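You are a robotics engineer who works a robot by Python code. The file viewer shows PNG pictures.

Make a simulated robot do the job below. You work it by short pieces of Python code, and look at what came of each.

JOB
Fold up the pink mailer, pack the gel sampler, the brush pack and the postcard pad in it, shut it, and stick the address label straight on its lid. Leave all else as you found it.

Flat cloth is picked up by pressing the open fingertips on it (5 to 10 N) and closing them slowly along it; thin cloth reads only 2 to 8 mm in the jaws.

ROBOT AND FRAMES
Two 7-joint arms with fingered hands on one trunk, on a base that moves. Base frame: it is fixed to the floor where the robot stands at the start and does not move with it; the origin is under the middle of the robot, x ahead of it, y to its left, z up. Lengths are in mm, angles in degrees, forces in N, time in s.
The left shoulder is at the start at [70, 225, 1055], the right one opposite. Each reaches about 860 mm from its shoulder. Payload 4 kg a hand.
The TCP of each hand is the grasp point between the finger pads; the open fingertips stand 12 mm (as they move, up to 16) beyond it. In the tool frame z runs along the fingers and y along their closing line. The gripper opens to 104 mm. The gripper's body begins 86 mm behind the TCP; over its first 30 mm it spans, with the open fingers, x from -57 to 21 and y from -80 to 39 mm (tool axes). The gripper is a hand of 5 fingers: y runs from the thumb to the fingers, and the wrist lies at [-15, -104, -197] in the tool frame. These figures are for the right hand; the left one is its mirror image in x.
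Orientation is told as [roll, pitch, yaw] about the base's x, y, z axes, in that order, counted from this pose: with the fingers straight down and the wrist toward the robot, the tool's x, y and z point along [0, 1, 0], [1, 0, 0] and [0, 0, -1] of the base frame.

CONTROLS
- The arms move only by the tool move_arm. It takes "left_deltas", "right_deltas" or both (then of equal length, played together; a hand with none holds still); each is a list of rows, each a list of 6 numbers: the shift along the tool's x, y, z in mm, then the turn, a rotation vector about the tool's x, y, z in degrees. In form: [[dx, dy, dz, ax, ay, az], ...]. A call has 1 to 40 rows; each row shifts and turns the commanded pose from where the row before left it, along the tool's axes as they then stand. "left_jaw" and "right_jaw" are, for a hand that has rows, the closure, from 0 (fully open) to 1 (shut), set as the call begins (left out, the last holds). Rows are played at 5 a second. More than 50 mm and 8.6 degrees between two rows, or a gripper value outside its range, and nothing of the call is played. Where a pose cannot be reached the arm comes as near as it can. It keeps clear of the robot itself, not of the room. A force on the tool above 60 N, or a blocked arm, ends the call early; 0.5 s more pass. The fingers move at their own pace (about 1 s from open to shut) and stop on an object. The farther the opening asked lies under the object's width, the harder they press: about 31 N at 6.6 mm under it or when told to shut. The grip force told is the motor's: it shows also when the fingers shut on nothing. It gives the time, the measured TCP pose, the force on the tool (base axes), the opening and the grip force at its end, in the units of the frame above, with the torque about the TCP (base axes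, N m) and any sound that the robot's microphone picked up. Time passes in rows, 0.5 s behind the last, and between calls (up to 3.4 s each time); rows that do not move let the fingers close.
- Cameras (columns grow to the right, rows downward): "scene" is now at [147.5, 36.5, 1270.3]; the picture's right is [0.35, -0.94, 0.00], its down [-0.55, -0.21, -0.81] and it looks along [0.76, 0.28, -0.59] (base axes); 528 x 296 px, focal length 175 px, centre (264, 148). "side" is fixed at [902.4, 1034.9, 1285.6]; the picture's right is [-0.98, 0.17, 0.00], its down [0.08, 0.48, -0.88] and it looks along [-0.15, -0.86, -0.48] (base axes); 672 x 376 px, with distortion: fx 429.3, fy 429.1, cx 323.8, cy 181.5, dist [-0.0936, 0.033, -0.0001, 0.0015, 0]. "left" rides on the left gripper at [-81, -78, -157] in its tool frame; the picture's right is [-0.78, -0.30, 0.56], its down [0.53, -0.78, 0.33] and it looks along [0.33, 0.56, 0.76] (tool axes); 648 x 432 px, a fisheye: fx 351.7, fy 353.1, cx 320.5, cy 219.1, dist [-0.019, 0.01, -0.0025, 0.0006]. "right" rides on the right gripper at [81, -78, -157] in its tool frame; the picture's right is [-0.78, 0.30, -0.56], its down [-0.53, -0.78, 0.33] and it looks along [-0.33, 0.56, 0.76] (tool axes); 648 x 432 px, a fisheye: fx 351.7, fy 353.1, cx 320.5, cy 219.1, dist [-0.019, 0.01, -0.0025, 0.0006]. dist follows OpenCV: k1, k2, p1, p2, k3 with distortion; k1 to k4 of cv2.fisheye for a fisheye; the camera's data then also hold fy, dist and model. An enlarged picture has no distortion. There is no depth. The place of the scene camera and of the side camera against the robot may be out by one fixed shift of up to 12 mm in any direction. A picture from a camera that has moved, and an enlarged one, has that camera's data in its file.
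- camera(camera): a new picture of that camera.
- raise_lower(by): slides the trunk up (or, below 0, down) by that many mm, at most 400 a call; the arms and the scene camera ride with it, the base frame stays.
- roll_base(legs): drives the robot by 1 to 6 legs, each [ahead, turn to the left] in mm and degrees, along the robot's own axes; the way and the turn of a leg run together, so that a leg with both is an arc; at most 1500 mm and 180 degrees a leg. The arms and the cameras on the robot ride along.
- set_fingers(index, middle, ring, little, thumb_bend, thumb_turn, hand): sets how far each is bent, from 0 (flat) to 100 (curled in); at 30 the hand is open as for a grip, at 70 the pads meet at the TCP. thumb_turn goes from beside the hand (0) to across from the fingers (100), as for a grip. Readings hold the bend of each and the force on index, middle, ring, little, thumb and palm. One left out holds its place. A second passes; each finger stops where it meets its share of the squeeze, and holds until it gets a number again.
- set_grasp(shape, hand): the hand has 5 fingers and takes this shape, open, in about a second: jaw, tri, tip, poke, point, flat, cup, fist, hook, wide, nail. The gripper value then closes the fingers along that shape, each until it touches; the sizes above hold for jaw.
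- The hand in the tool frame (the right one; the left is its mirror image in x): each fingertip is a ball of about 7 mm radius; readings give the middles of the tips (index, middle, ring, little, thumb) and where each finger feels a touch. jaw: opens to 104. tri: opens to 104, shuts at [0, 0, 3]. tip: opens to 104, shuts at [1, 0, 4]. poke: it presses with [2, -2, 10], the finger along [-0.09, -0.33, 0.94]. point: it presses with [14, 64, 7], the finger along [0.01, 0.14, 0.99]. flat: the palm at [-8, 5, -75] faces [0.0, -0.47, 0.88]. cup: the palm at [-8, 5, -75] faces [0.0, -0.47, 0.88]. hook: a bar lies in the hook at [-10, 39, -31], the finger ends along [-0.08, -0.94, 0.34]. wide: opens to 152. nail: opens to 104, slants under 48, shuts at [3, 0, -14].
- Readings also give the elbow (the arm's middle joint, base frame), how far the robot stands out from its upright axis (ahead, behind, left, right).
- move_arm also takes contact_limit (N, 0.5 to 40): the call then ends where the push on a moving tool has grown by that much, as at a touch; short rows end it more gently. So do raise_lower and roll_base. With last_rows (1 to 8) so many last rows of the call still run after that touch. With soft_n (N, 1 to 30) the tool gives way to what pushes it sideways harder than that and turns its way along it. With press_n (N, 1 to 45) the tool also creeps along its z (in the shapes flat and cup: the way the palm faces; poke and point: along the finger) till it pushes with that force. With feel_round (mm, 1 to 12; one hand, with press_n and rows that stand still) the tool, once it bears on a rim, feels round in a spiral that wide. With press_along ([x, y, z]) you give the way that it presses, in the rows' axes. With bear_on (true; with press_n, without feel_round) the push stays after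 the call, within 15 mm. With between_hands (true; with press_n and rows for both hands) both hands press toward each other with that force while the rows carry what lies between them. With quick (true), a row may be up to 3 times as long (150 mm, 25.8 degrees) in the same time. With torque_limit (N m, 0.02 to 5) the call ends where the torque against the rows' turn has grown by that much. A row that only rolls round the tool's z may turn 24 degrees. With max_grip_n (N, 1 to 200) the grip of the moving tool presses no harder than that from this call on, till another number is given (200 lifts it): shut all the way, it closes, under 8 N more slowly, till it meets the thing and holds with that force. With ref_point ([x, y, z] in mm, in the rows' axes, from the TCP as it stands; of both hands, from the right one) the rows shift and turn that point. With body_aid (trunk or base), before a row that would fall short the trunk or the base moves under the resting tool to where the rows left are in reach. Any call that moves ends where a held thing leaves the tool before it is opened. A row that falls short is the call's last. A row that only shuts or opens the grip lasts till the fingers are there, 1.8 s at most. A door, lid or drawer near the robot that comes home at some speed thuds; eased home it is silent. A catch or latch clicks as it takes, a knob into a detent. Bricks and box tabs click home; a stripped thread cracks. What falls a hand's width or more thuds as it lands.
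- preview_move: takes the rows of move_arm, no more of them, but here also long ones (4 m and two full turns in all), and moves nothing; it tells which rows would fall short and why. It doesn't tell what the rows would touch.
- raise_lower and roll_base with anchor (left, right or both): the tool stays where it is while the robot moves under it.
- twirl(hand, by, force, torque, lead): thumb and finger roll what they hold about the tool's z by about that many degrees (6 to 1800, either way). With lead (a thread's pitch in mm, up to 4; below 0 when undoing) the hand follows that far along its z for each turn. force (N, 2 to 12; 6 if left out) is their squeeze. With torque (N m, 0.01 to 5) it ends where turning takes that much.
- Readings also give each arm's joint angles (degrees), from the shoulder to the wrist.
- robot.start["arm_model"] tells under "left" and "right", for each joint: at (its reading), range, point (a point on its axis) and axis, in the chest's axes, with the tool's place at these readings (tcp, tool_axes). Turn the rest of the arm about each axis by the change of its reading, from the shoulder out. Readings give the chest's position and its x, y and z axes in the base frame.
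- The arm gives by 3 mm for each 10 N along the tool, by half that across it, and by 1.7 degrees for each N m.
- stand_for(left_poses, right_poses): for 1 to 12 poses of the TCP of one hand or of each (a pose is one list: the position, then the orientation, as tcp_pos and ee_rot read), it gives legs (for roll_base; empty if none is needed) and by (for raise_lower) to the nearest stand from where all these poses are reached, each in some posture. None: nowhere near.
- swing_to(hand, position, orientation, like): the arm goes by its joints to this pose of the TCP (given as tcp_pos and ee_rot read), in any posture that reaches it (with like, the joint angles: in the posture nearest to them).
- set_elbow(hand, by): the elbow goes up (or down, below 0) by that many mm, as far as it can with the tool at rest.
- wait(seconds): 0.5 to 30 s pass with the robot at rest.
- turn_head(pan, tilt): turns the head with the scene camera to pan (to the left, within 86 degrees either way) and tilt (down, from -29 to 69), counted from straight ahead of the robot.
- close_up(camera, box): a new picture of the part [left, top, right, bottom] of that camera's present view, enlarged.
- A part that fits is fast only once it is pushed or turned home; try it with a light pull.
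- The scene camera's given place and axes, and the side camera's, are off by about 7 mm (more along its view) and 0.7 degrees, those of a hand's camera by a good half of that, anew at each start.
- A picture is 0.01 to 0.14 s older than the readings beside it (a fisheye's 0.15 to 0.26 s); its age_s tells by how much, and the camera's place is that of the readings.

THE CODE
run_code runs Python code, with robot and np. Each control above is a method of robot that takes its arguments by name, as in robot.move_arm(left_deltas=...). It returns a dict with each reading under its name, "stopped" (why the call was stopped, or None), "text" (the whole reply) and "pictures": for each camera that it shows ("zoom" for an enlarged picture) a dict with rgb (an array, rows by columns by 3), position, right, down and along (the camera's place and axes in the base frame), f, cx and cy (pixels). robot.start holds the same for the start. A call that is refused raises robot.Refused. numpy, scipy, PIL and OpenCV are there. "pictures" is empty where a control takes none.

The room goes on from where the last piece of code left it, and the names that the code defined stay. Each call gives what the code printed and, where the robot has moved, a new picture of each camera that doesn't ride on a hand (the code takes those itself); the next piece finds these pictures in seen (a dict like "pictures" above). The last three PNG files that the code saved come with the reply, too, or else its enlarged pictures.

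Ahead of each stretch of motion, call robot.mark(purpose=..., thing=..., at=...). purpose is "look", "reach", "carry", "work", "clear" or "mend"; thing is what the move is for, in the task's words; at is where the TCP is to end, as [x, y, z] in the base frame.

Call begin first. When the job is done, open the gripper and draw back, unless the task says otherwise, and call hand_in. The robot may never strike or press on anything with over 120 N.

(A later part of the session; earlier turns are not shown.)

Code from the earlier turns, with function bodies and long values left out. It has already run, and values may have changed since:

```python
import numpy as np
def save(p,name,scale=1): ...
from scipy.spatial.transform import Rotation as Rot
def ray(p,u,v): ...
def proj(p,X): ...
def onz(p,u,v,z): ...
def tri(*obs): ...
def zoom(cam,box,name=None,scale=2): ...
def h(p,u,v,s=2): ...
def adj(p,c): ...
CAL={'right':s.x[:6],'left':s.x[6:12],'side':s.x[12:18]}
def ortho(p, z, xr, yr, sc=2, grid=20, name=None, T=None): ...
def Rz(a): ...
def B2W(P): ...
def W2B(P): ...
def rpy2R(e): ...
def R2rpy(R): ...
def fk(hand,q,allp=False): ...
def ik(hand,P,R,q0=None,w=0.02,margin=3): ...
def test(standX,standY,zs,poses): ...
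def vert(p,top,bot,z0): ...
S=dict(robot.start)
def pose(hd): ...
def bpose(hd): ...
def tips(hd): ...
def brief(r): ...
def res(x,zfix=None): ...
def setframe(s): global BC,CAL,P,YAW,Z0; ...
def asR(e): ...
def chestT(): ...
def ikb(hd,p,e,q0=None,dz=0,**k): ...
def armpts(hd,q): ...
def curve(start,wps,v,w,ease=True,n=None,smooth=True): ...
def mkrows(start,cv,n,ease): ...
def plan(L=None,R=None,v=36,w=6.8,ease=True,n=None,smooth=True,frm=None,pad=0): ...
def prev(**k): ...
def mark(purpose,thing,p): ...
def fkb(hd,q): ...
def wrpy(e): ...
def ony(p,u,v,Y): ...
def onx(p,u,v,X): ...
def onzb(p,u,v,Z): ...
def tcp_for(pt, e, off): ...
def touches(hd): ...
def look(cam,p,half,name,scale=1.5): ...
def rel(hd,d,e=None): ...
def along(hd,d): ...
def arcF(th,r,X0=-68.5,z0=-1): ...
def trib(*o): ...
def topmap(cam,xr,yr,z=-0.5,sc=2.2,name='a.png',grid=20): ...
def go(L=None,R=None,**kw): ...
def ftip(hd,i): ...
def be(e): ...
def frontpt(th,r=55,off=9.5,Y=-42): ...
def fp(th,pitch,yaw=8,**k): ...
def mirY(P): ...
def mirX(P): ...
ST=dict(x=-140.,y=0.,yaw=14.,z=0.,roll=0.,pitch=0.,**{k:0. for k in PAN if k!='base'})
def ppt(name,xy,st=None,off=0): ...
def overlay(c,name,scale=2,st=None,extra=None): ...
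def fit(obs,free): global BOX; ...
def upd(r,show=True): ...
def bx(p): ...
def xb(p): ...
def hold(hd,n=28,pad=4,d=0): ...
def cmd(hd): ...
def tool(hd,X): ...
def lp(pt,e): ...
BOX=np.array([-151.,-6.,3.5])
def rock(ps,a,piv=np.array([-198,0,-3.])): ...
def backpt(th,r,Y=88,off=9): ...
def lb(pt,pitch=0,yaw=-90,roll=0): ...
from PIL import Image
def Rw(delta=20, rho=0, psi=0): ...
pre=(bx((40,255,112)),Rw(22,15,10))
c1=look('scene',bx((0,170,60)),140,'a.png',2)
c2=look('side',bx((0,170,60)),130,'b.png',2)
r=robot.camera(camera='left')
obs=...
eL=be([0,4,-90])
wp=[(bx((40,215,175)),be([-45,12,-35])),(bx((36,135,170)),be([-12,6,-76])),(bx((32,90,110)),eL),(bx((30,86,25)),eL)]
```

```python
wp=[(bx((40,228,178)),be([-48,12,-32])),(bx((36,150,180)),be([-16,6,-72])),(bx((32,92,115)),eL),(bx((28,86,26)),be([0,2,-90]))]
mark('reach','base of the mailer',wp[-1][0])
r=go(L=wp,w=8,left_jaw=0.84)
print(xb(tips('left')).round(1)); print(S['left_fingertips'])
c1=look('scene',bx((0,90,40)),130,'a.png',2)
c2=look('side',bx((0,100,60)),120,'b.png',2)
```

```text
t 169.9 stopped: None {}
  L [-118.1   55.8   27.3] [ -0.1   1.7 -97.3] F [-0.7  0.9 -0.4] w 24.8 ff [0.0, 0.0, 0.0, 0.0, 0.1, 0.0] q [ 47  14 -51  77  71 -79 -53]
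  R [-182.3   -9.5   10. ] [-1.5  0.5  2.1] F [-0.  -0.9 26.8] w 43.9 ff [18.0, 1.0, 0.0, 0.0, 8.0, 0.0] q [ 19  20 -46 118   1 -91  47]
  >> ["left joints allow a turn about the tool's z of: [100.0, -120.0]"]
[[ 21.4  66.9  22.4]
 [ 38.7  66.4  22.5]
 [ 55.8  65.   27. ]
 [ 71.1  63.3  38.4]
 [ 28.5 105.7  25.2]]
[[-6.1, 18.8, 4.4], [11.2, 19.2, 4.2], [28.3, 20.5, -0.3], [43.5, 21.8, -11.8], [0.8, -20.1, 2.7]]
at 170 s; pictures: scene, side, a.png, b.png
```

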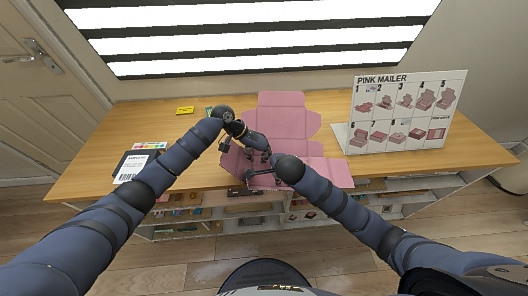

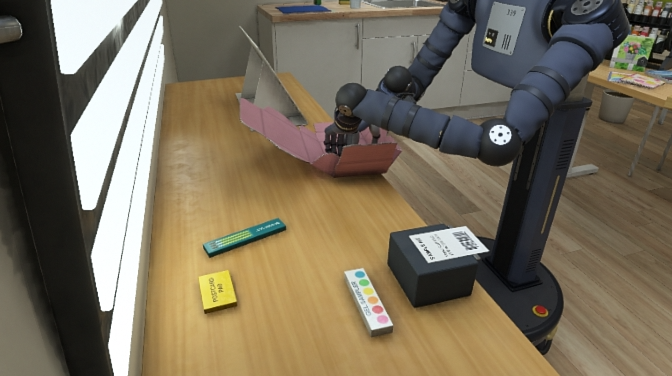

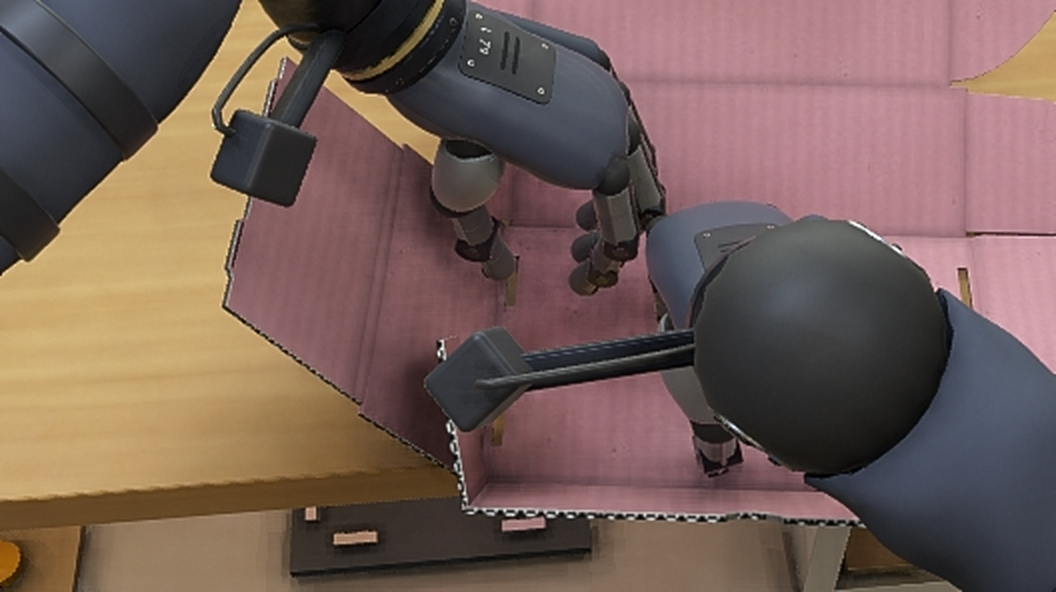

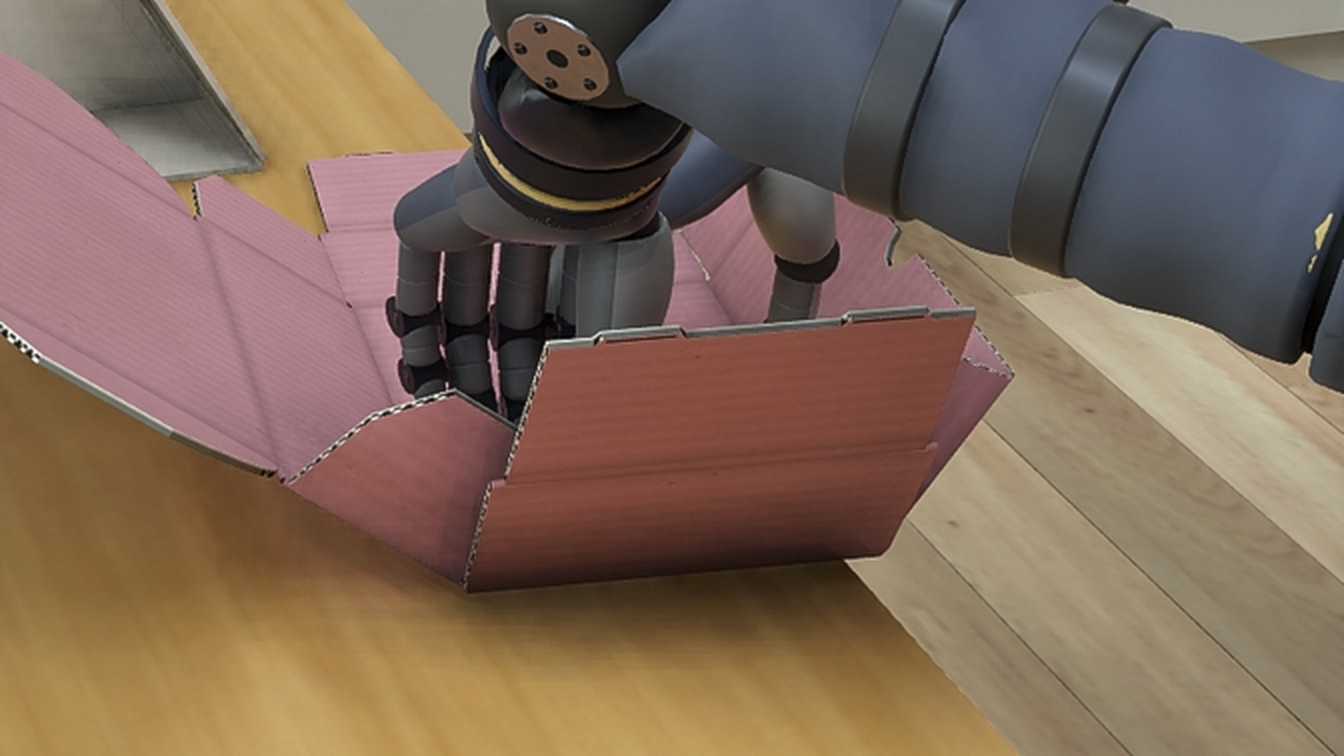

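```python
tg=(bx((40,84,12.0)),be([0,0,-90]))
mark('reach','base of the mailer',tg[0])
r=go(L=[tg],n=2,pad=2,press_n=3,bear_on=True,press_along=along('left',[0,0,-1]))
print(xb(tips('left')).round(1))
IXR=np.array([11,99,-27.])
def rp(pt,e): return (tcp_for(pt,e,IXR),e)
def rb(pt,pitch=0,yaw=90,roll=0): return rp(bx(pt),be([roll,pitch,yaw]))
B0=BOX.copy(); BOX=np.array([-130,65,-11.])
pre=rb((-115,-163,45)); ear=[rb(p) for p in[(-100,-162,30),(-55,-90,60),(110,-165,18),(60,-90,55)]]
BOX=B0
p0,R0=bpose('right')
wp=[(p0+[4,-6,60],R0),(p0+[-8,-60,105],asR([0,0,25])),(pre[0]+[10,0,60],asR([0,0,65]))]
print([w[0].round() for w in wp],pre[0])
prev(R=wp+[pre]+ear[:1],w=8)
for w in ear: q=ikb('right',*w); print(w[0].round(),q[0].round(),q[1:])
```

```text
t 171.2 stopped: None {}
  L [-106.3   50.9   11.8] [  0.    0.2 -97. ] F [-0.9  1.6  6.3] w 25.7 ff [0.7, 0.0, 0.0, 0.0, 5.6, 0.0] q [ 47  12 -50  72  72 -77 -57]
  R [-182.6   -9.5   10.1] [-1.5  0.5  2.1] F [-0.  -0.9 26.6] w 44.0 ff [17.8, 1.1, 0.0, 0.1, 7.7, 0.0] q [ 19  20 -47 118   1 -91  47]
  >> ["left joints allow a turn about the tool's z of: [70.0, -120.0]"]
[[ 33.9  64.9   7.6]
 [ 51.2  62.9   7.5]
 [ 66.9  62.4  11.7]
 [ 83.5  60.3  23.5]
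 [ 39.3 103.3   8.6]]
[array([-179.,  -15.,   70.]), array([-191.,  -69.,  115.]), array([-272., -172.,   78.])] [-282.08 -172.34   18.  ]
14 rows: every row is in reach
right fingertips at the last pose, as now bent (base frame): [[549.0, -162.0, 749.0], [565.0, -159.0, 749.0], [581.0, -160.0, 750.0], [596.0, -159.0, 763.0], [550.0, -217.0, 748.0]]
[-267. -174.    3.] [ -3.  40.  -4. 116.  73. -84. -57.] (np.float64(0.01314239526149484), np.float64(0.007239852796544286))
[-209. -112.   33.] [ 19.  42. -26. 111.  74. -78. -44.] (np.float64(0.0071691095923025125), np.float64(0.0076914339739883))
[ -62. -217.   -9.] [ 37.  26. -12.  62.  65. -91. -79.] (np.float64(0.018914863568469203), np.float64(0.00816539625379763))
[ -96. -134.   28.] [ 32.  26. -18.  83.  66. -90. -60.] (np.float64(0.014663081868879673), np.float64(0.007087777559301564))
at 171 s; pictures: scene, side
```

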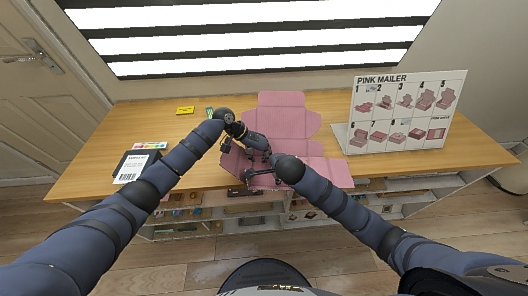

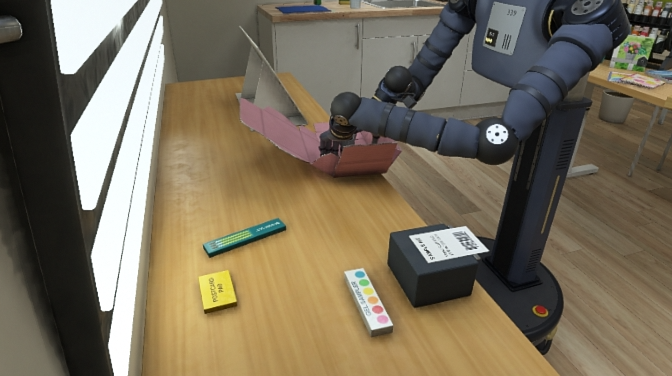

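```python
wp=[(p0+[4,-6,60],R0),(p0+[-6,-60,102],asR([0,0,28])),(np.array([-265,-165,100.]),asR([0,0,72]))]
mark('clear','base of the mailer',wp[-1][0])
r=go(R=wp,w=8)
c0=cmd('left'); pb=xb(c0[0]); print(c0[0],pb,S['left_contact_force'])
c1=look('scene',bx((0,0,20)),170,'a.png',2)
```

```text
t 172.0 stopped: stopped in row 2 (left hand): the held thing left the tool; the commanded pose is now the measured one {}
  L [-104.8   51.1   11.1] [ -0.1  -0.1 -97.1] F [-1.4  0.8  5. ] w 23.9 ff [4.8, 0.1, 0.0, 0.0, 0.8, 0.0] q [ 47  12 -50  72  72 -77 -58]
  R [-182.7   -8.2   12.3] [-1.6  0.5  2.2] F [-0.3 -0.4  3.9] w 44.0 ff [4.0, 0.1, 0.0, 0.0, 0.1, 0.1] q [ 19  20 -46 118   1 -92  47]
  >> ["right joints allow a turn about the tool's z of: [50.0, -200.0]", 'stopped in row 2 (left hand): the held thing left the tool; the commanded pose is now the measured one']
t 175.0 stopped: None {}
  L [-104.6   52.5   11.8] [ -0.2   0.2 -97. ] F [0.  0.2 3.5] w 23.6 ff [1.4, 0.1, 0.0, 0.1, 2.8, 0.0] q [ 47  12 -50  72  72 -77 -57]
  R [-269.3 -165.1   94.2] [-1.3 -0.9 72.1] F [ 0.9 -0.3 -0.3] w 45.3 ff [0.0, 0.1, 0.0, 0.1, 0.1, 0.1] q [  3  63 -11 128  84 -68 -36]
  >> ["right joints allow a turn about the tool's z of: [50.0, -190.0]"]
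[-104.63   52.55   10.07] [41.39 83.98 10.07] [0.0, 0.2, 3.5]
at 175 s; pictures: scene, side, a.png
```

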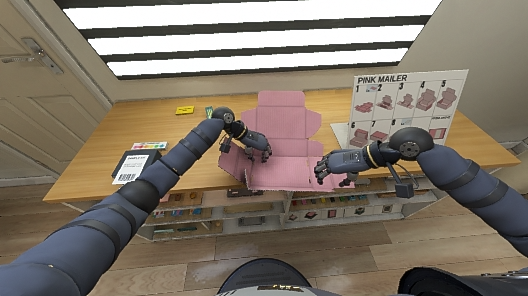

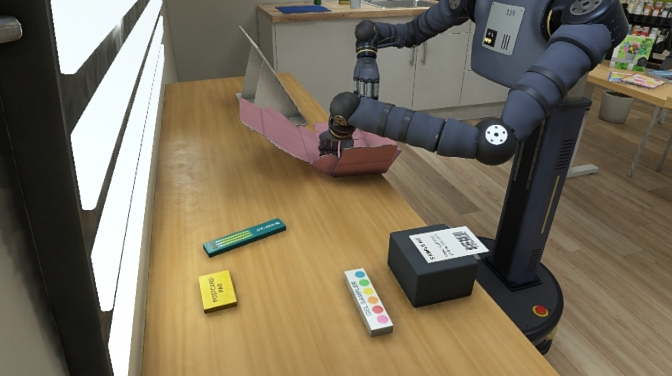

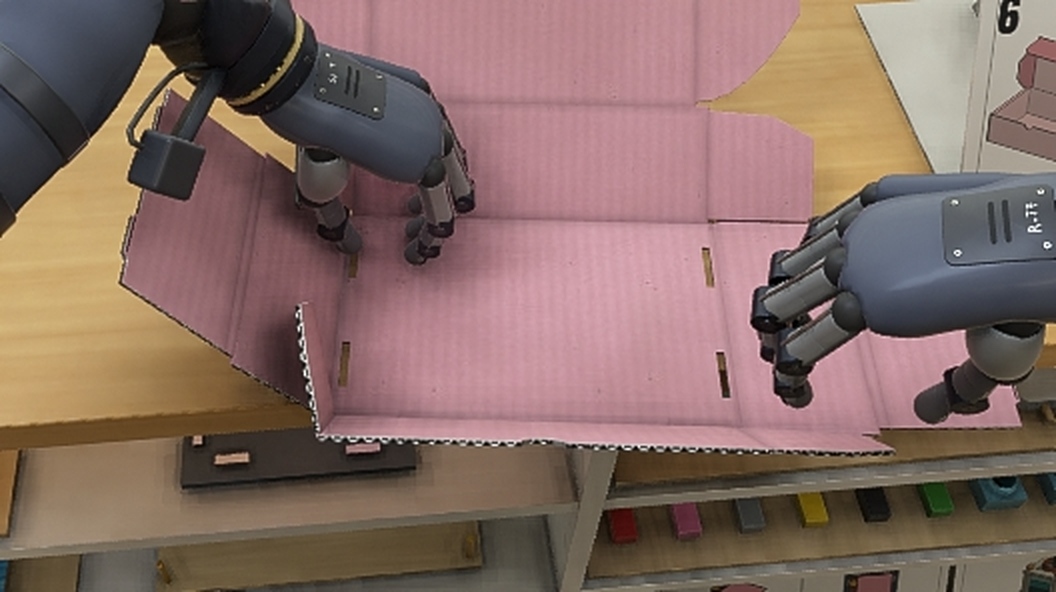

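```python
tg=(np.array([-70.4,141,c0[0][2]+0.5]),asR([0,0,-101]))
mark('carry','pink mailer',tg[0])
r=go(L=[tg],frm={'left':c0},n=7,press_n=2,press_along=along('left',[0,0,-1]))
print(tips('left').round(1))
c1=look('scene',np.array([-120,50,20]),170,'a.png',2)
c2=look('side',np.array([-120,80,40]),150,'b.png',2)
```

```text
t 176.9 stopped: None {}
  L [-66.6 138.4  11.4] [  -0.2   -0.1 -100.9] F [-0.3 -1.4  2. ] w 24.4 ff [0.7, 0.0, 0.4, 0.1, 1.8, 0.0] q [ 50  17 -46  63  79 -83 -73]
  R [-270.1 -164.8   93.9] [-1.5 -1.  71.9] F [-0.   0.5  0.8] w 45.3 ff [0.0, 0.0, 0.0, 0.0, 0.0, 0.1] q [  3  63 -11 128  84 -68 -36]
  >> ["left joints allow a turn about the tool's z of: [50.0, -170.0]"]
[[-75.4 119.9   6.2]
 [-58.6 117.8   6.7]
 [-42.5 115.4  11.1]
 [-26.7 110.1  21.8]
 [-63.8 158.1   8. ]]
at 177 s; pictures: scene, side, a.png, b.png
```

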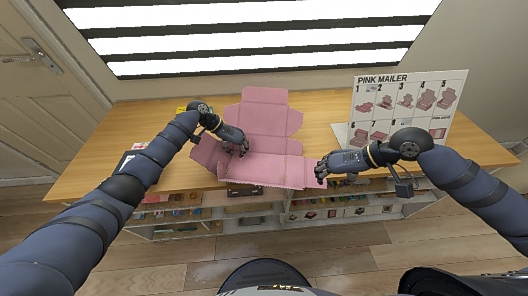

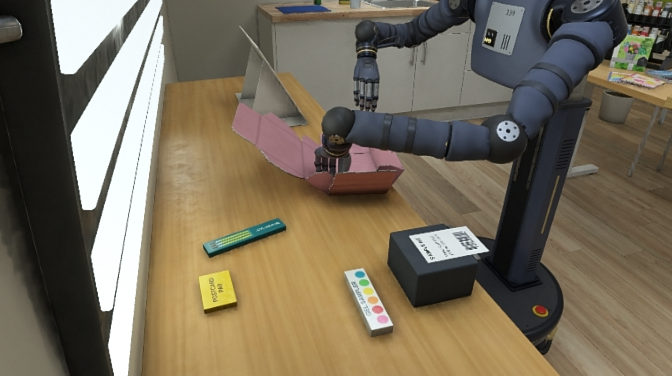

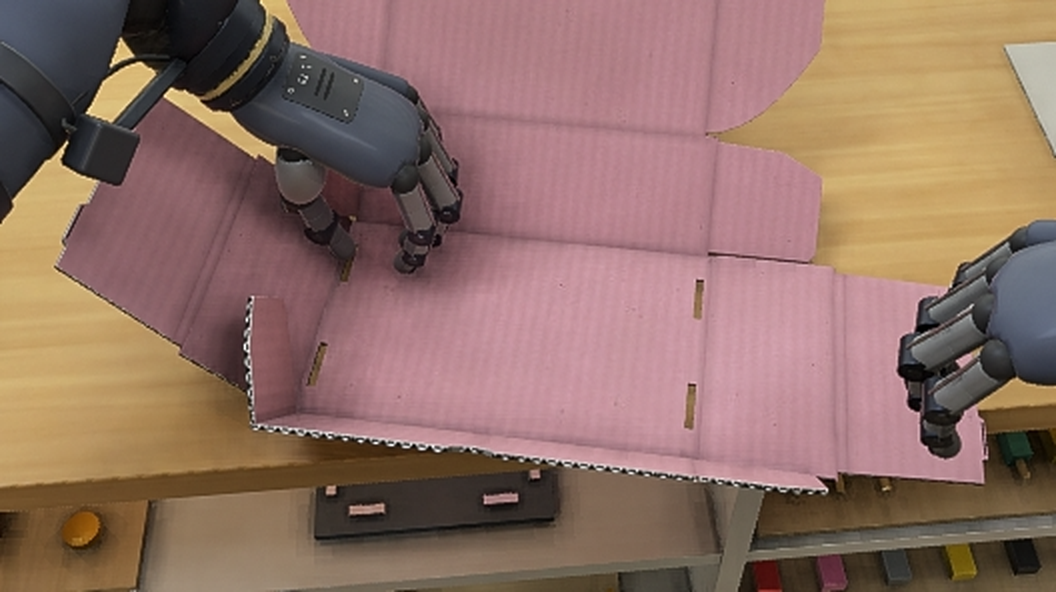

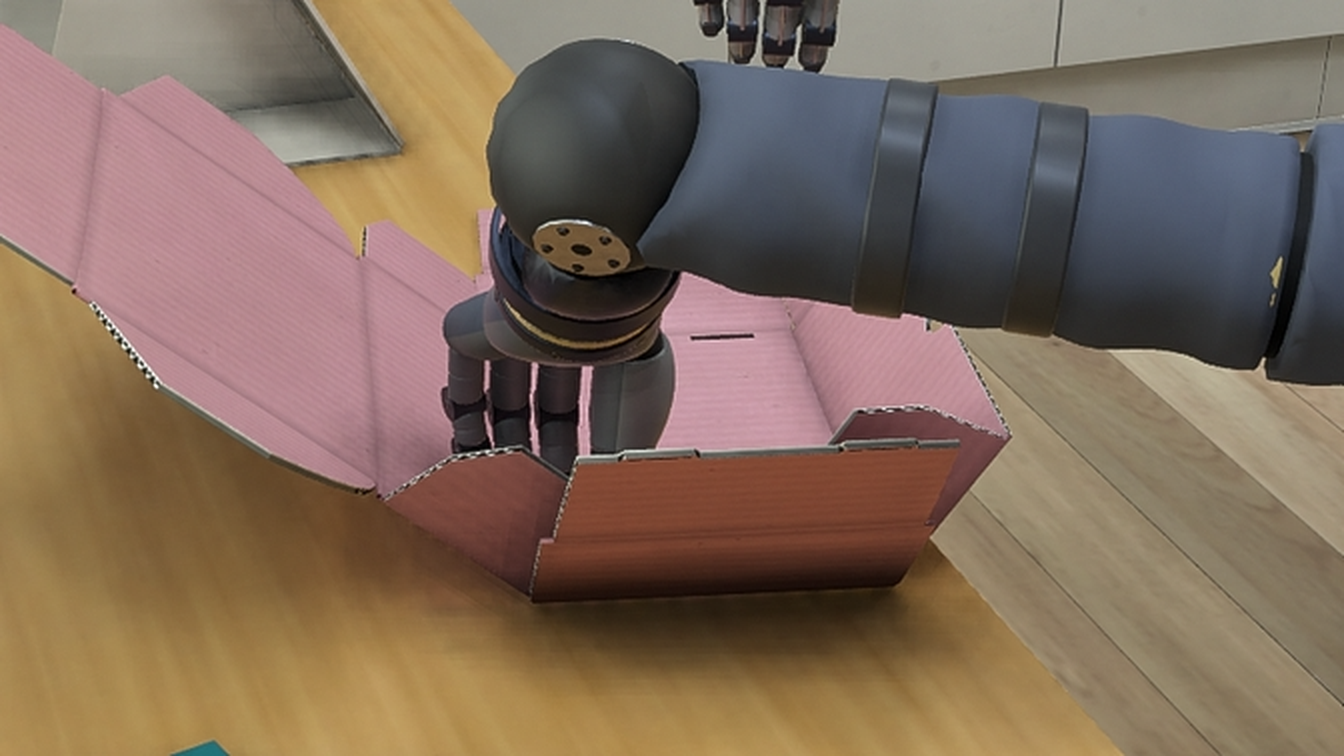

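```python
ST.update(x=-130,y=60,yaw=-11)
obs=[('oR',(70,-186),h(c1,833,267)),('oR',(-70,-186),h(c1,837,479)),('iR',(-62.5,-262.5),h(c1,984,484)),('base',(69,-111),h(c1,709,255)),('eBR',(137.5,-148),h(c1,786,153)),('eBR',(123,-174),h(c1,821,178)),
('iL',(-62.5,262.5),h(c1,56,265)),('oL',(-70,186),h(c1,180,353)),('oL',(70,186),h(c1,259,156)),('eFL',(-140.5,110),h(c1,254,427)),('eFL',(-123,174),h(c1,250,298)),
('iL',(62.5,262.5),h(c2,577,459)),('iL',(-62.5,262.5),h(c2,959,442)),('eBL',(123,174),h(c2,521,448)),('eBL',(137.5,148),h(c2,453,455)),('eFL',(-123,174),h(c2,858,410)),('F',(-142,110),h(c2,1008,435))]
fit(obs,['x','y','yaw','B','eBL','F','oL','iL','eFL'])
overlay(c1,'a.png'); print(xb(tips('left')).round())
```

```text
{'x': -125.5, 'y': 62.7, 'yaw': -12.2, 'B': 41.1, 'eBL': 62.1, 'F': 55.3, 'oL': 47.1, 'iL': 1.3, 'eFL': 75.6} res [0.5 0.3 0.4 1.  2.8 1.3 1.5 0.7 1.  1.5 1.7 1.  1.7 1.3 1.3 1.7 1. ]
[[ 37.  66.   6.]
 [ 54.  68.   7.]
 [ 70.  69.  11.]
 [ 87.  67.  22.]
 [ 40. 106.   8.]]
at 177 s; pictures: a.png
```

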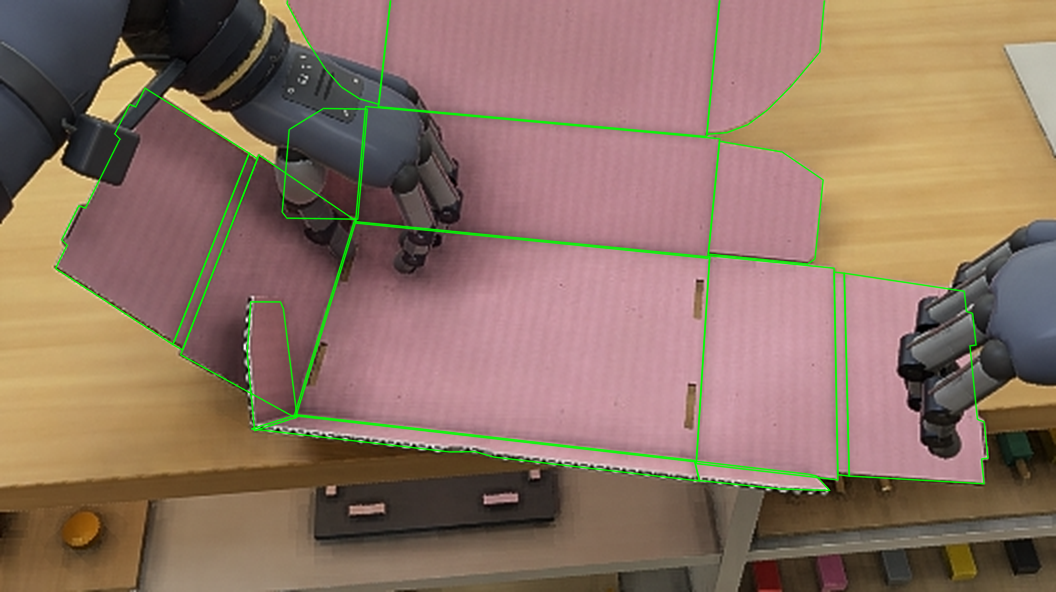

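```python
tg=(bx((-2,42,13.5)),be([0,0,-90]))
mark('reach','base of the mailer',tg[0])
r=go(L=[(bx((30,72,20)),be([0,0,-90])),(bx((2,46,19)),be([0,0,-90])),tg],n=5,left_jaw=0.65)
r=hold('left',26,pad=4)
print(xb(tips('left')).round())
r=robot.set_grasp(shape='point',hand='right'); upd(r,False)
r=robot.set_fingers(index=0,hand='right'); upd(r)
print(S['right_fingertips'], xb(tips('right')[0]))
wp=[rb((-128,-166,72)),rb((-116,-163,32))]
prev(R=wp)
```

```text
t 178.9 stopped: None {}
  L [-121.9  107.1   15.3] [   0.2    0.2 -102.1] F [-0.9 -0.6  0.1] w 53.6 ff [0.1, 0.1, 0.0, 0.0, 0.0, 0.0] q [ 44  20 -48  79  76 -82 -63]
  R [-269.9 -164.9   93.9] [-1.5 -1.  71.9] F [0.9 0.2 0.1] w 45.3 ff [0.1, 0.0, 0.0, 0.0, 0.0, 0.0] q [  3  63 -11 128  84 -68 -36]
  >> ["left joints allow a turn about the tool's z of: [120.0, -150.0]"]
t 180.2 stopped: None {}
  L [-121.5  106.8   10.9] [   0.6   -0.3 -102.2] F [-1.5  2.8 25.3] w 53.2 ff [11.9, 3.4, 0.1, 0.0, 10.2, 0.0] q [ 44  19 -47  78  76 -81 -64]
  R [-273.2 -165.3   92.6] [-1.5 -1.  72.1] F [-0.1  0.   0.1] w 45.3 ff [0.0, 0.0, 0.1, 0.1, 0.0, 0.0] q [  2  63 -11 128  84 -68 -36]
  >> ["left joints allow a turn about the tool's z of: [120.0, -140.0]"]
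[[-10.  12.   8.]
 [  7.  11.   6.]
 [ 24.  11.   9.]
 [ 39.   9.  22.]
 [ -7.  80.   8.]]
t 183.9 stopped: None {}
  L [-121.4  104.6   11.8] [   0.7    0.1 -102. ] F [-0.3  2.7 26. ] w 50.7 ff [9.5, 0.1, 0.0, 0.1, 16.3, 0.0] q [ 44  19 -48  78  76 -81 -64]
  R [-269.3 -165.5   92. ] [-1.5 -1.  72.1] F [-0.2 -0.3 -0.3] w 50.2 ff [0.0, 0.0, 0.1, 0.0, 0.0, 0.0] q [  3  62 -11 128  84 -68 -36]
[[11.7, 95.6, -24.5], [-9.5, -7.2, -57.3], [-25.1, -9.8, -61.5], [-36.4, -10.7, -64.5], [18.4, 30.8, -25.7]] [ -99.31 -157.28  116.6 ]
3 rows: every row is in reach
right fingertips at the last pose, as now bent (base frame): [[540.0, -88.0, 795.0], [554.0, -193.0, 828.0], [568.0, -197.0, 833.0], [579.0, -199.0, 836.0], [529.0, -153.0, 797.0]]
at 184 s; pictures: scene, side
```

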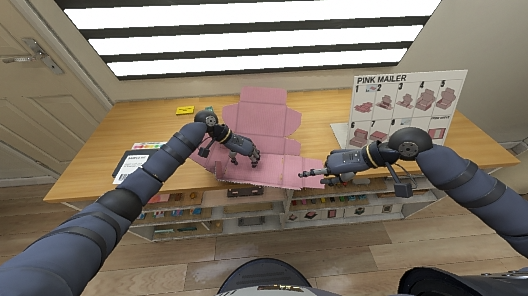

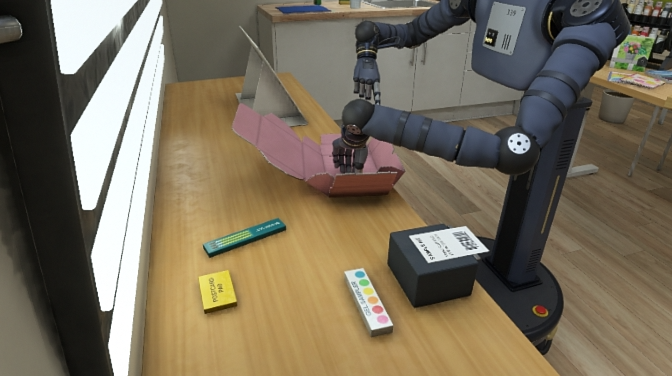

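```python
IXR=np.array([11.5,97,-25.5])
pts=[]
for F_,e_,s_,r_ in[(62,0,38,52),(68,25,38,50),(70,55,38,47),(68,85,36,45),(63,110,35,45),(58,130,36,45),(54,143,37,45)]:
    p=xb(ppt('eFR',(-69-s_,-110-r_),dict(ST,F=F_,eFR=e_),off=-9.5)); pts.append(p); print(p.round())
wp=[rb((-126,-166,72)),rb((-114,-163,34))]+[rb(p) for p in pts]
mark('work','front right ear of the mailer',wp[-1][0])
r=go(R=wp,v=24)
print(xb(tips('right')[0]))
c1=look('scene',bx((0,-60,20)),150,'a.png',2)
```

```text
[ -94. -162.   28.]
[ -71. -159.   39.]
[ -50. -144.   46.]
[ -42. -122.   48.]
[ -45. -102.   50.]
[-54. -87.  50.]
[-63. -79.  48.]
t 186.5 stopped: None {}
  L [-120.4  104.1   11.5] [   0.6   -0.4 -102.2] F [-1.1 -0.  24.3] w 52.6 ff [9.0, 4.0, 0.0, 0.0, 11.6, 0.1] q [ 44  19 -47  78  76 -81 -64]
  R [-211.6 -100.3   24.1] [ 0.1 -0.6 77.6] F [ 0.1 -0.8  1.1] w 52.3 ff [0.7, 0.0, 0.0, 0.0, 0.0, 0.1] q [ 19  43 -30 111  73 -74 -42]
  >> ["right joints allow a turn about the tool's z of: [140.0, -170.0]"]
[-71.53 -80.35  53.44]
at 187 s; pictures: scene, side, a.png
```

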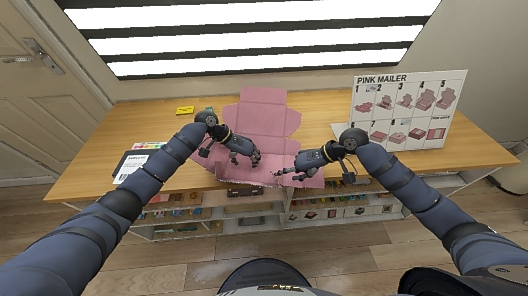

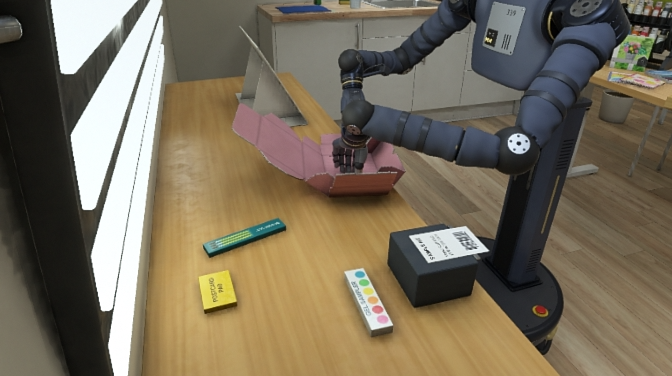

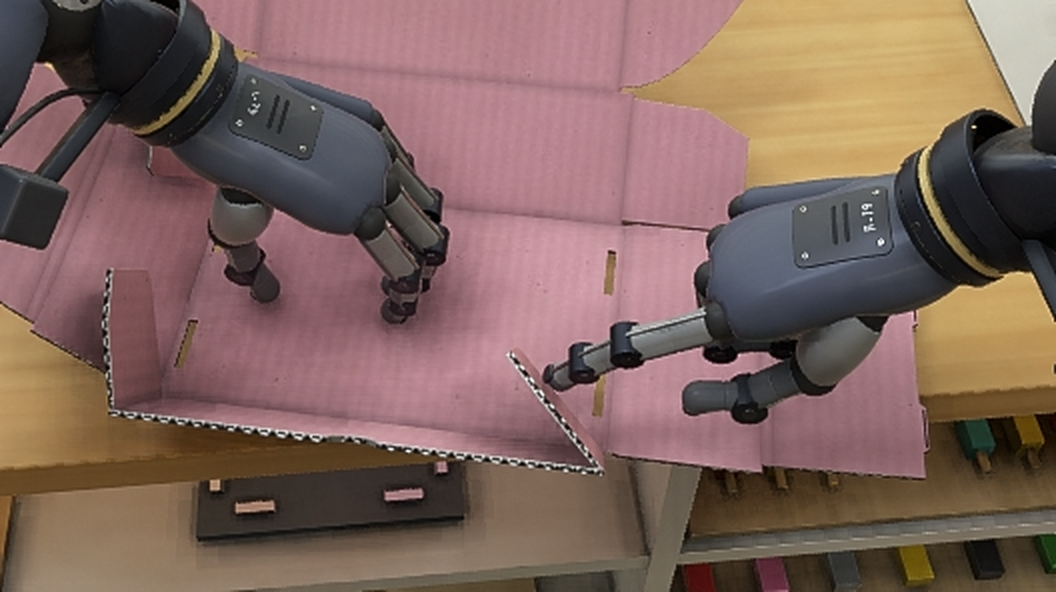

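```python
wp=[rb((-45,-112,54)),rb((-30,-158,50),0,86),rb((30,-186,36),0,78),rb((92,-192,18),0,72),rb((108,-186,13),2,72)]
for w in wp[-2:]:
    for q in[(-50,-40,-125),(-58,20,-60),(-15,-104,-197)]:
        P=w[0]+w[1]@np.array(q,float); print(P.round(), round((-100+0.544*P[2]-P[0])*0.878))
mark('reach','rear right ear of the mailer',wp[-1][0])
r=go(R=wp)
print(xb(tips('right')[0]))
c1=look('scene',bx((50,-120,20)),130,'a.png',2)
r=robot.camera(camera='right'); Image.fromarray(r['pictures']['right']['rgb']).resize((972,648)).save('c.png')
```

```text
[ -88. -292.  120.] 47
[ -52. -244.   55.] -16
[-151. -331.  192.] 136
[ -69. -287.  120.] 30
[ -34. -241.   53.] -33
[-131. -323.  194.] 119
t 188.7 stopped: None {}
  L [-120.4  104.2   11.5] [   0.7   -0.4 -102.1] F [-0.1  0.6 24.9] w 52.8 ff [10.6, 4.1, 0.0, 0.1, 10.2, 0.1] q [ 44  19 -47  78  76 -81 -64]
  R [ -98.7 -237.7  -11.6] [ 0.3  2.7 60.1] F [-0.2 -0.6 -0.3] w 52.2 ff [0.0, 0.1, 0.1, 0.0, 0.0, 0.0] q [ 28  43 -26  81  75 -71 -52]
  >> ["right joints allow a turn about the tool's z of: [250.0, -130.0]"]
[ 104.05 -188.28    8.65]
at 189 s; pictures: scene, side, a.png, c.png
```

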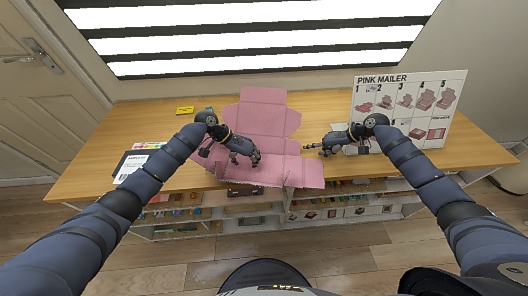

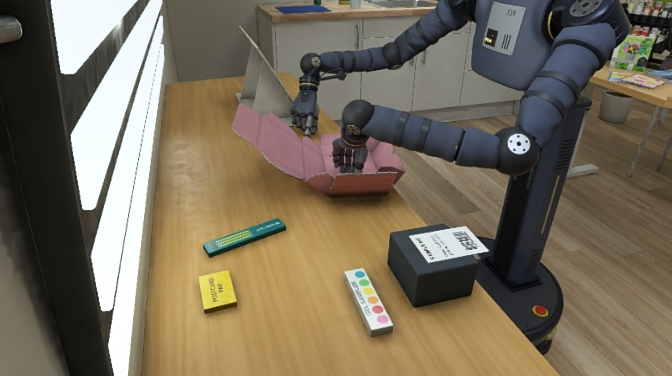

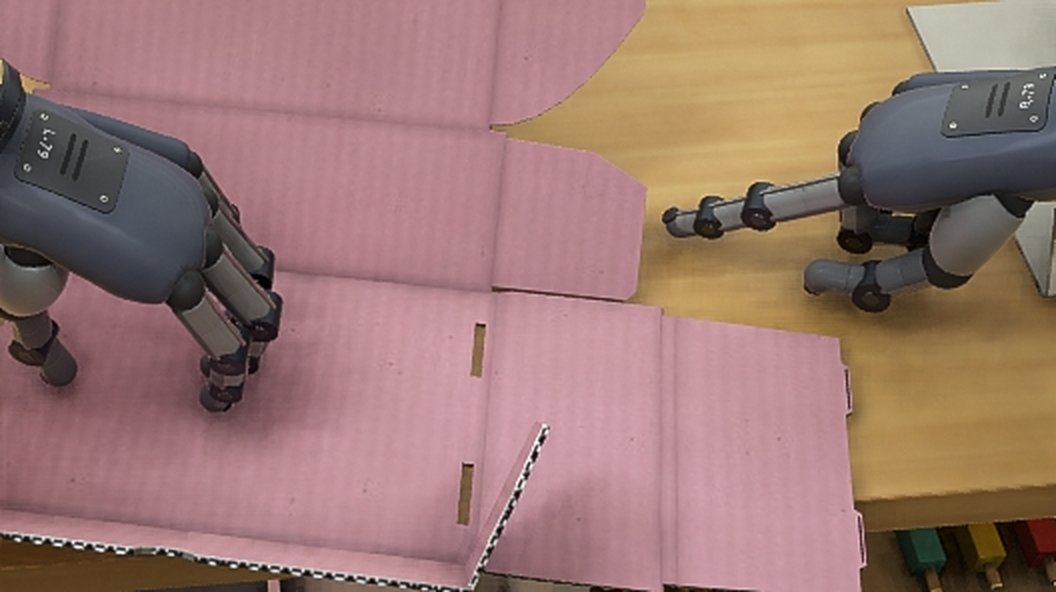

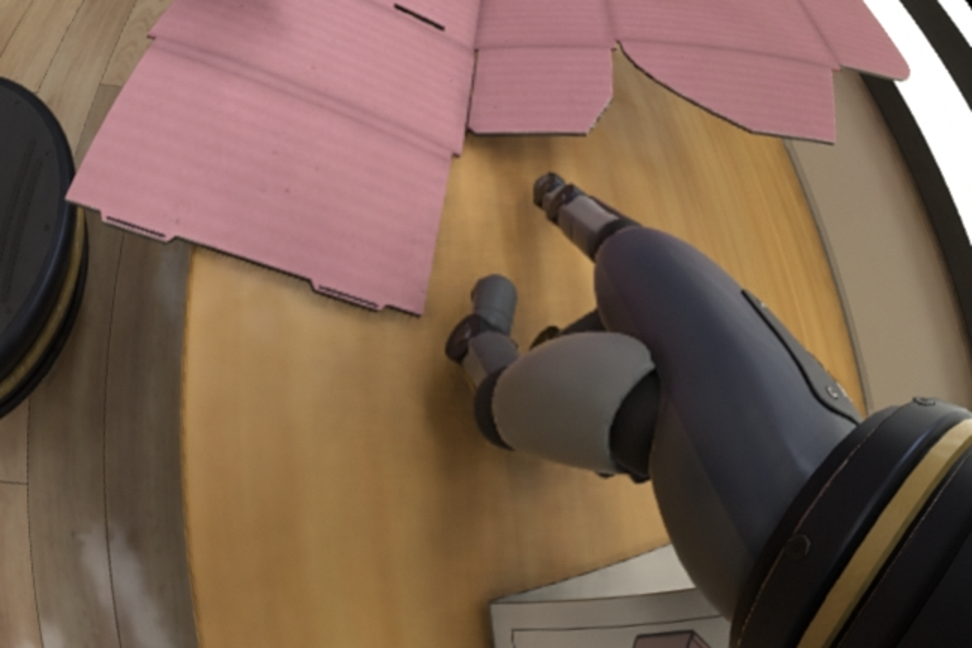

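```python
pts=[]
for B_,e_,s_,r_ in[(46,3,40,50),(55,22,38,50),(61,50,36,47),(61,80,34,45),(57,105,32,45),(53,124,32,45)]:
    p=xb(ppt('eBR',(69+s_,-110-r_),dict(ST,B=B_,eBR=e_),off=-9.5)); pts.append(p); print(p.round())
yaws=[72,74,78,84,88,90]
wp=[rb((108,-170,13),2,72)]+[rb(p,0,y) for p,y in zip(pts,yaws)]
mark('work','rear right ear of the mailer',wp[-1][0])
r=go(R=wp,v=20)
print(xb(tips('right')[0]))
c1=look('scene',bx((20,-40,20)),160,'a.png',2)
```

```text
[ 101. -160.   23.]
[  82. -159.   36.]
[  60. -147.   45.]
[  48. -126.   49.]
[  48. -106.   50.]
[ 55. -92.  49.]
t 190.7 stopped: None {}
  L [-120.4  104.1   11.5] [   0.7   -0.4 -102.1] F [-0.8  1.1 25.9] w 52.3 ff [9.9, 3.8, 0.0, 0.0, 12.2, 0.0] q [ 44  19 -47  78  76 -81 -64]
  R [ -93.1 -137.1   26.1] [-0.6 -0.3 77.7] F [ 0.  -1.1  0.5] w 49.7 ff [0.8, 0.1, 0.0, 0.1, 0.1, 0.0] q [ 36  35 -32  83  77 -79 -57]
  >> ["right joints allow a turn about the tool's z of: [160.0, -130.0]"]
[ 61.65 -93.46  46.63]
at 191 s; pictures: scene, side, a.png
```

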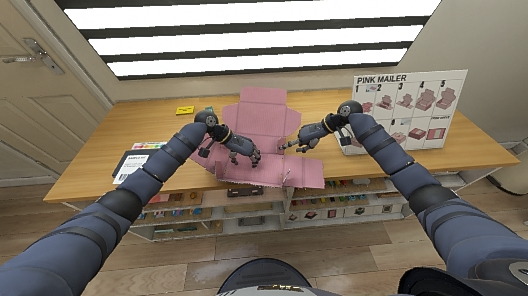

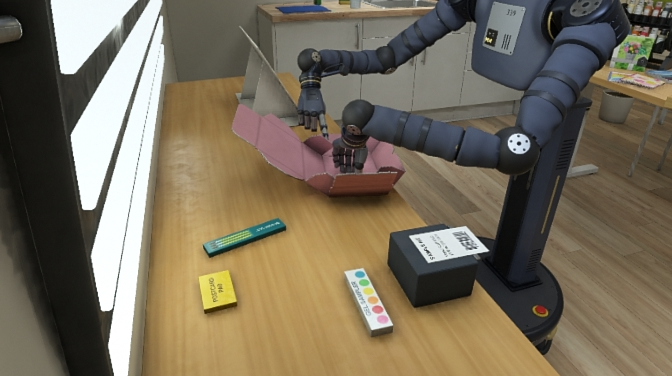

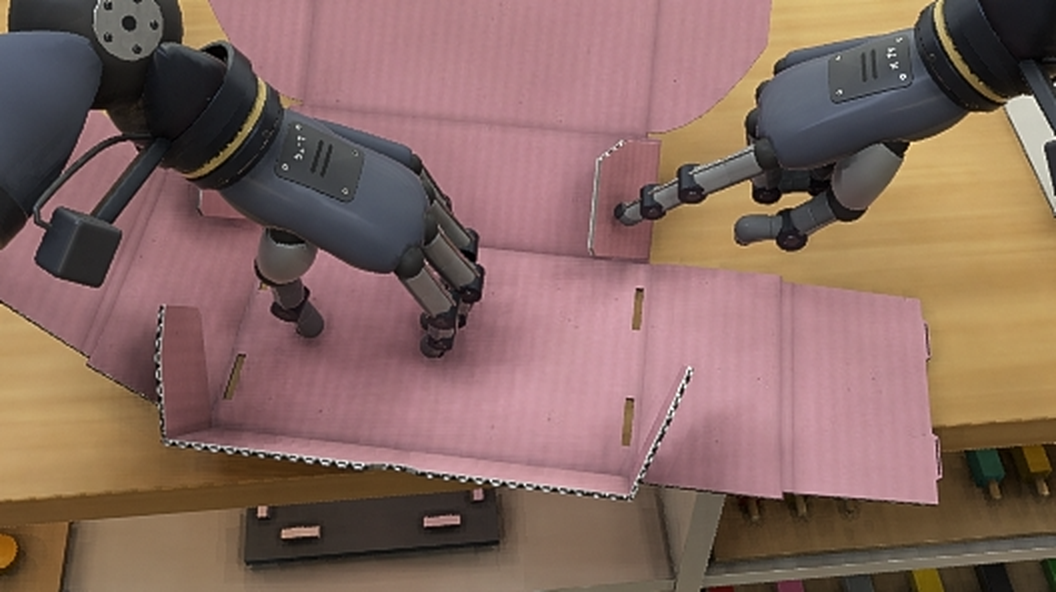

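```python
def Ry(a): return Rot.from_euler('y',a,degrees=True).as_matrix()
def earpose(B,dy=0,up=0,phi=95,r=48,s=33,lean=-25):
    # right hand on the rear right ear, box axes -> work
    P=np.array([69-r*np.sin(np.radians(phi)),-110-r*np.cos(np.radians(phi))+dy,s-1.7]); Rr=Rz(phi-90)@Ry(lean)@asR([0,0,90])
    P=P-Rr[:,2]*up; H=np.array([69,0,-1.7]); Q=Ry(90-B)
    return (bx(H+Q@(P-H)),Rz(BOX[2])@Q@Rr)
pre=earpose(45,-40,68)
wp=[rb((50,-125,55)),rb((52,-152,80)),pre]
print([xb(w[0]).round() for w in wp]); prev(R=wp)
mark('reach','rear right ear of the mailer',pre[0])
r=go(R=wp)
r=robot.set_grasp(shape='jaw',hand='right'); upd(r)
c1=look('scene',bx((20,-40,20)),160,'a.png',2)
r=robot.camera(camera='right'); c3=adj(r['pictures']['right'],CAL['right']); Image.fromarray(c3['rgb']).resize((972,648)).save('c.png')
```

```text
[array([  66., -222.,   31.]), array([  68., -249.,   56.]), array([  80., -148.,  120.])]
6 rows: every row is in reach
right fingertips at the last pose, as now bent (base frame): [[756.0, 13.0, 927.0], [772.0, -100.0, 932.0], [787.0, -103.0, 932.0], [799.0, -104.0, 931.0], [735.0, -60.0, 916.0]]
t 193.4 stopped: None {}
  L [-120.4  104.3   11.5] [   0.9   -0.4 -102.1] F [ 0.2  1.  25.3] w 52.6 ff [10.5, 4.6, 0.1, 0.0, 10.0, 0.0] q [ 44  19 -47  78  76 -81 -64]
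  R [ -75.  -101.3  119.5] [19.8 -4.3 81.3] F [-0.4 -0.2 -0.3] w 50.1 ff [0.0, 0.0, 0.1, 0.0, 0.0, 0.0] q [ 55  25 -34  61  89 -99 -52]
  >> ["right joints allow a turn about the tool's z of: [200.0, -30.0]"]
t 194.3 stopped: None {}
  L [-120.4  104.2   11.5] [   0.7   -0.4 -102.1] F [-0.5 -0.  25.2] w 52.6 ff [9.7, 4.0, 0.0, 0.0, 11.9, 0.0] q [ 44  19 -47  78  76 -81 -64]
  R [ -73.8 -101.1  119.3] [19.6 -4.4 81.3] F [ 0.4  0.  -0.4] w 96.1 ff [0.0, 0.1, 0.0, 0.0, 0.0, 0.0] q [ 55  25 -34  61  88 -99 -52]
at 195 s; pictures: scene, side, a.png, c.png
```

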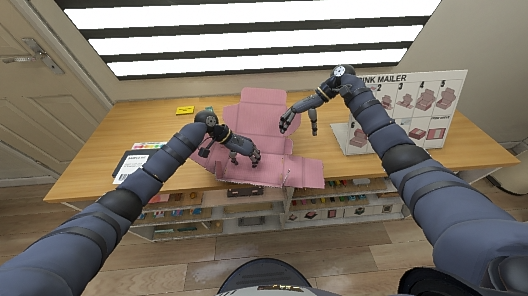

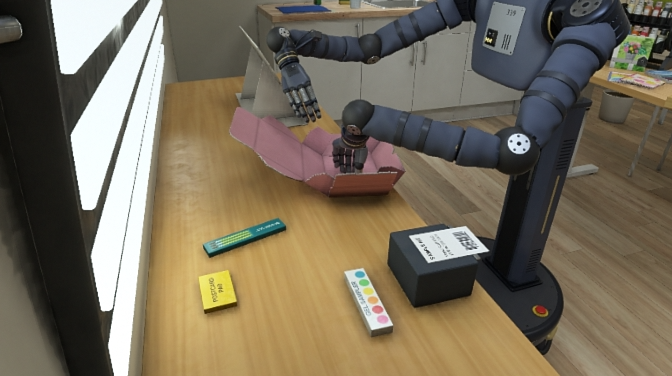

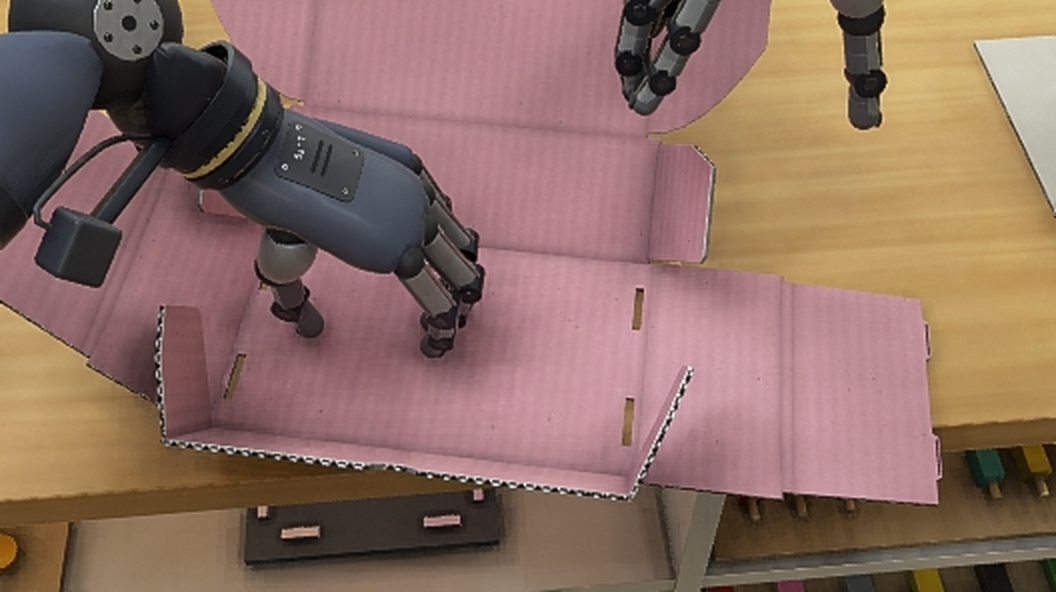

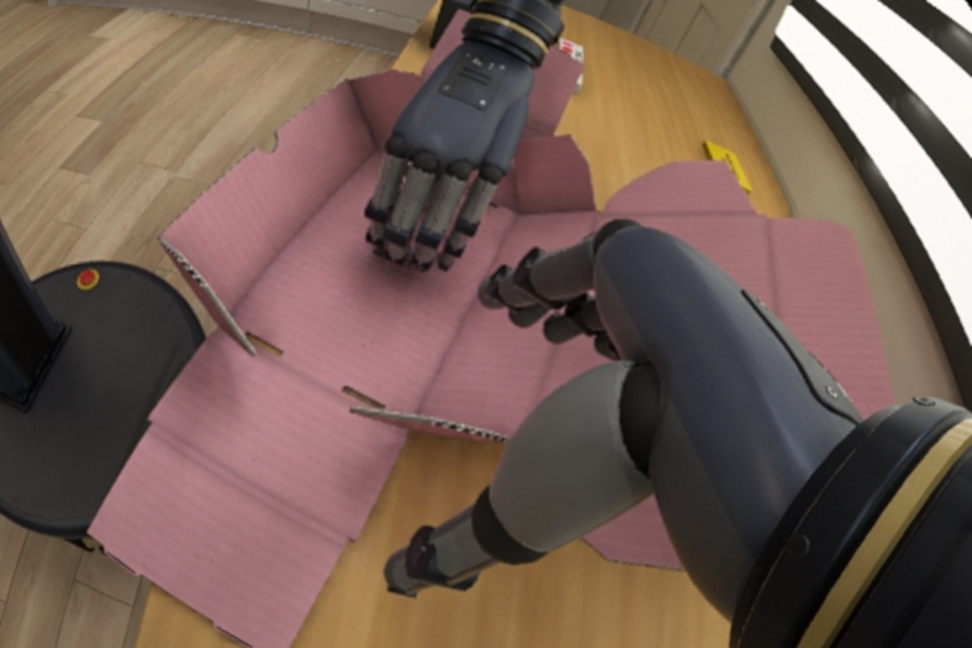

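```python
ST.update(eBR=60,eFR=65,B=44)
obs=[('oR',(70,-186),h(c1,781,277)),('oR',(-70,-186),h(c1,782,499)),('iR',(-62.5,-262.5),h(c1,938,502)),('iR',(62.5,-262.5),h(c1,918,299)),('eBR',(137.5,-148),h(c1,694,146)),('eBR',(123,-174),h(c1,713,168)),('eBR',(75,-174),h(c1,708,255)),
('eFR',(-123,-174),h(c1,689,369)),('eFR',(-140.5,-110),h(c1,631,496)),('eFL',(-140.5,110),h(c1,165,441)),('eFL',(-123,174),h(c1,162,307)),('lid',(144,-102),h(c1,646,133)),
('eBR',(123,-174),h(c3,385,413,1.5)),('eFR',(-140.5,-110),h(c3,163,240,1.5)),('eFR',(-75,-174),h(c3,254,353,1.5)),('iR',(-62.5,-262.5),h(c3,88,530,1.5))]
obs=[o for o in obs if not (o[0]=='eBR' and o[2][0] is c3)]
fit(obs,['x','y','yaw','B','eBR','F','eFR','eFL'])
overlay(c1,'a.png'); overlay(c3,'c.png',1.5)
```

```text
{'x': -124.4, 'y': 70.4, 'yaw': -12.6, 'B': 35.2, 'eBR': 62.1, 'F': 55.8, 'eFR': 68.8, 'eFL': 75.6} res [0.3 1.  2.3 2.1 1.5 1.3 1.3 1.8 1.8 0.9 0.2 1.7 1.4 4.5 4.5]
at 195 s; pictures: a.png, c.png
```

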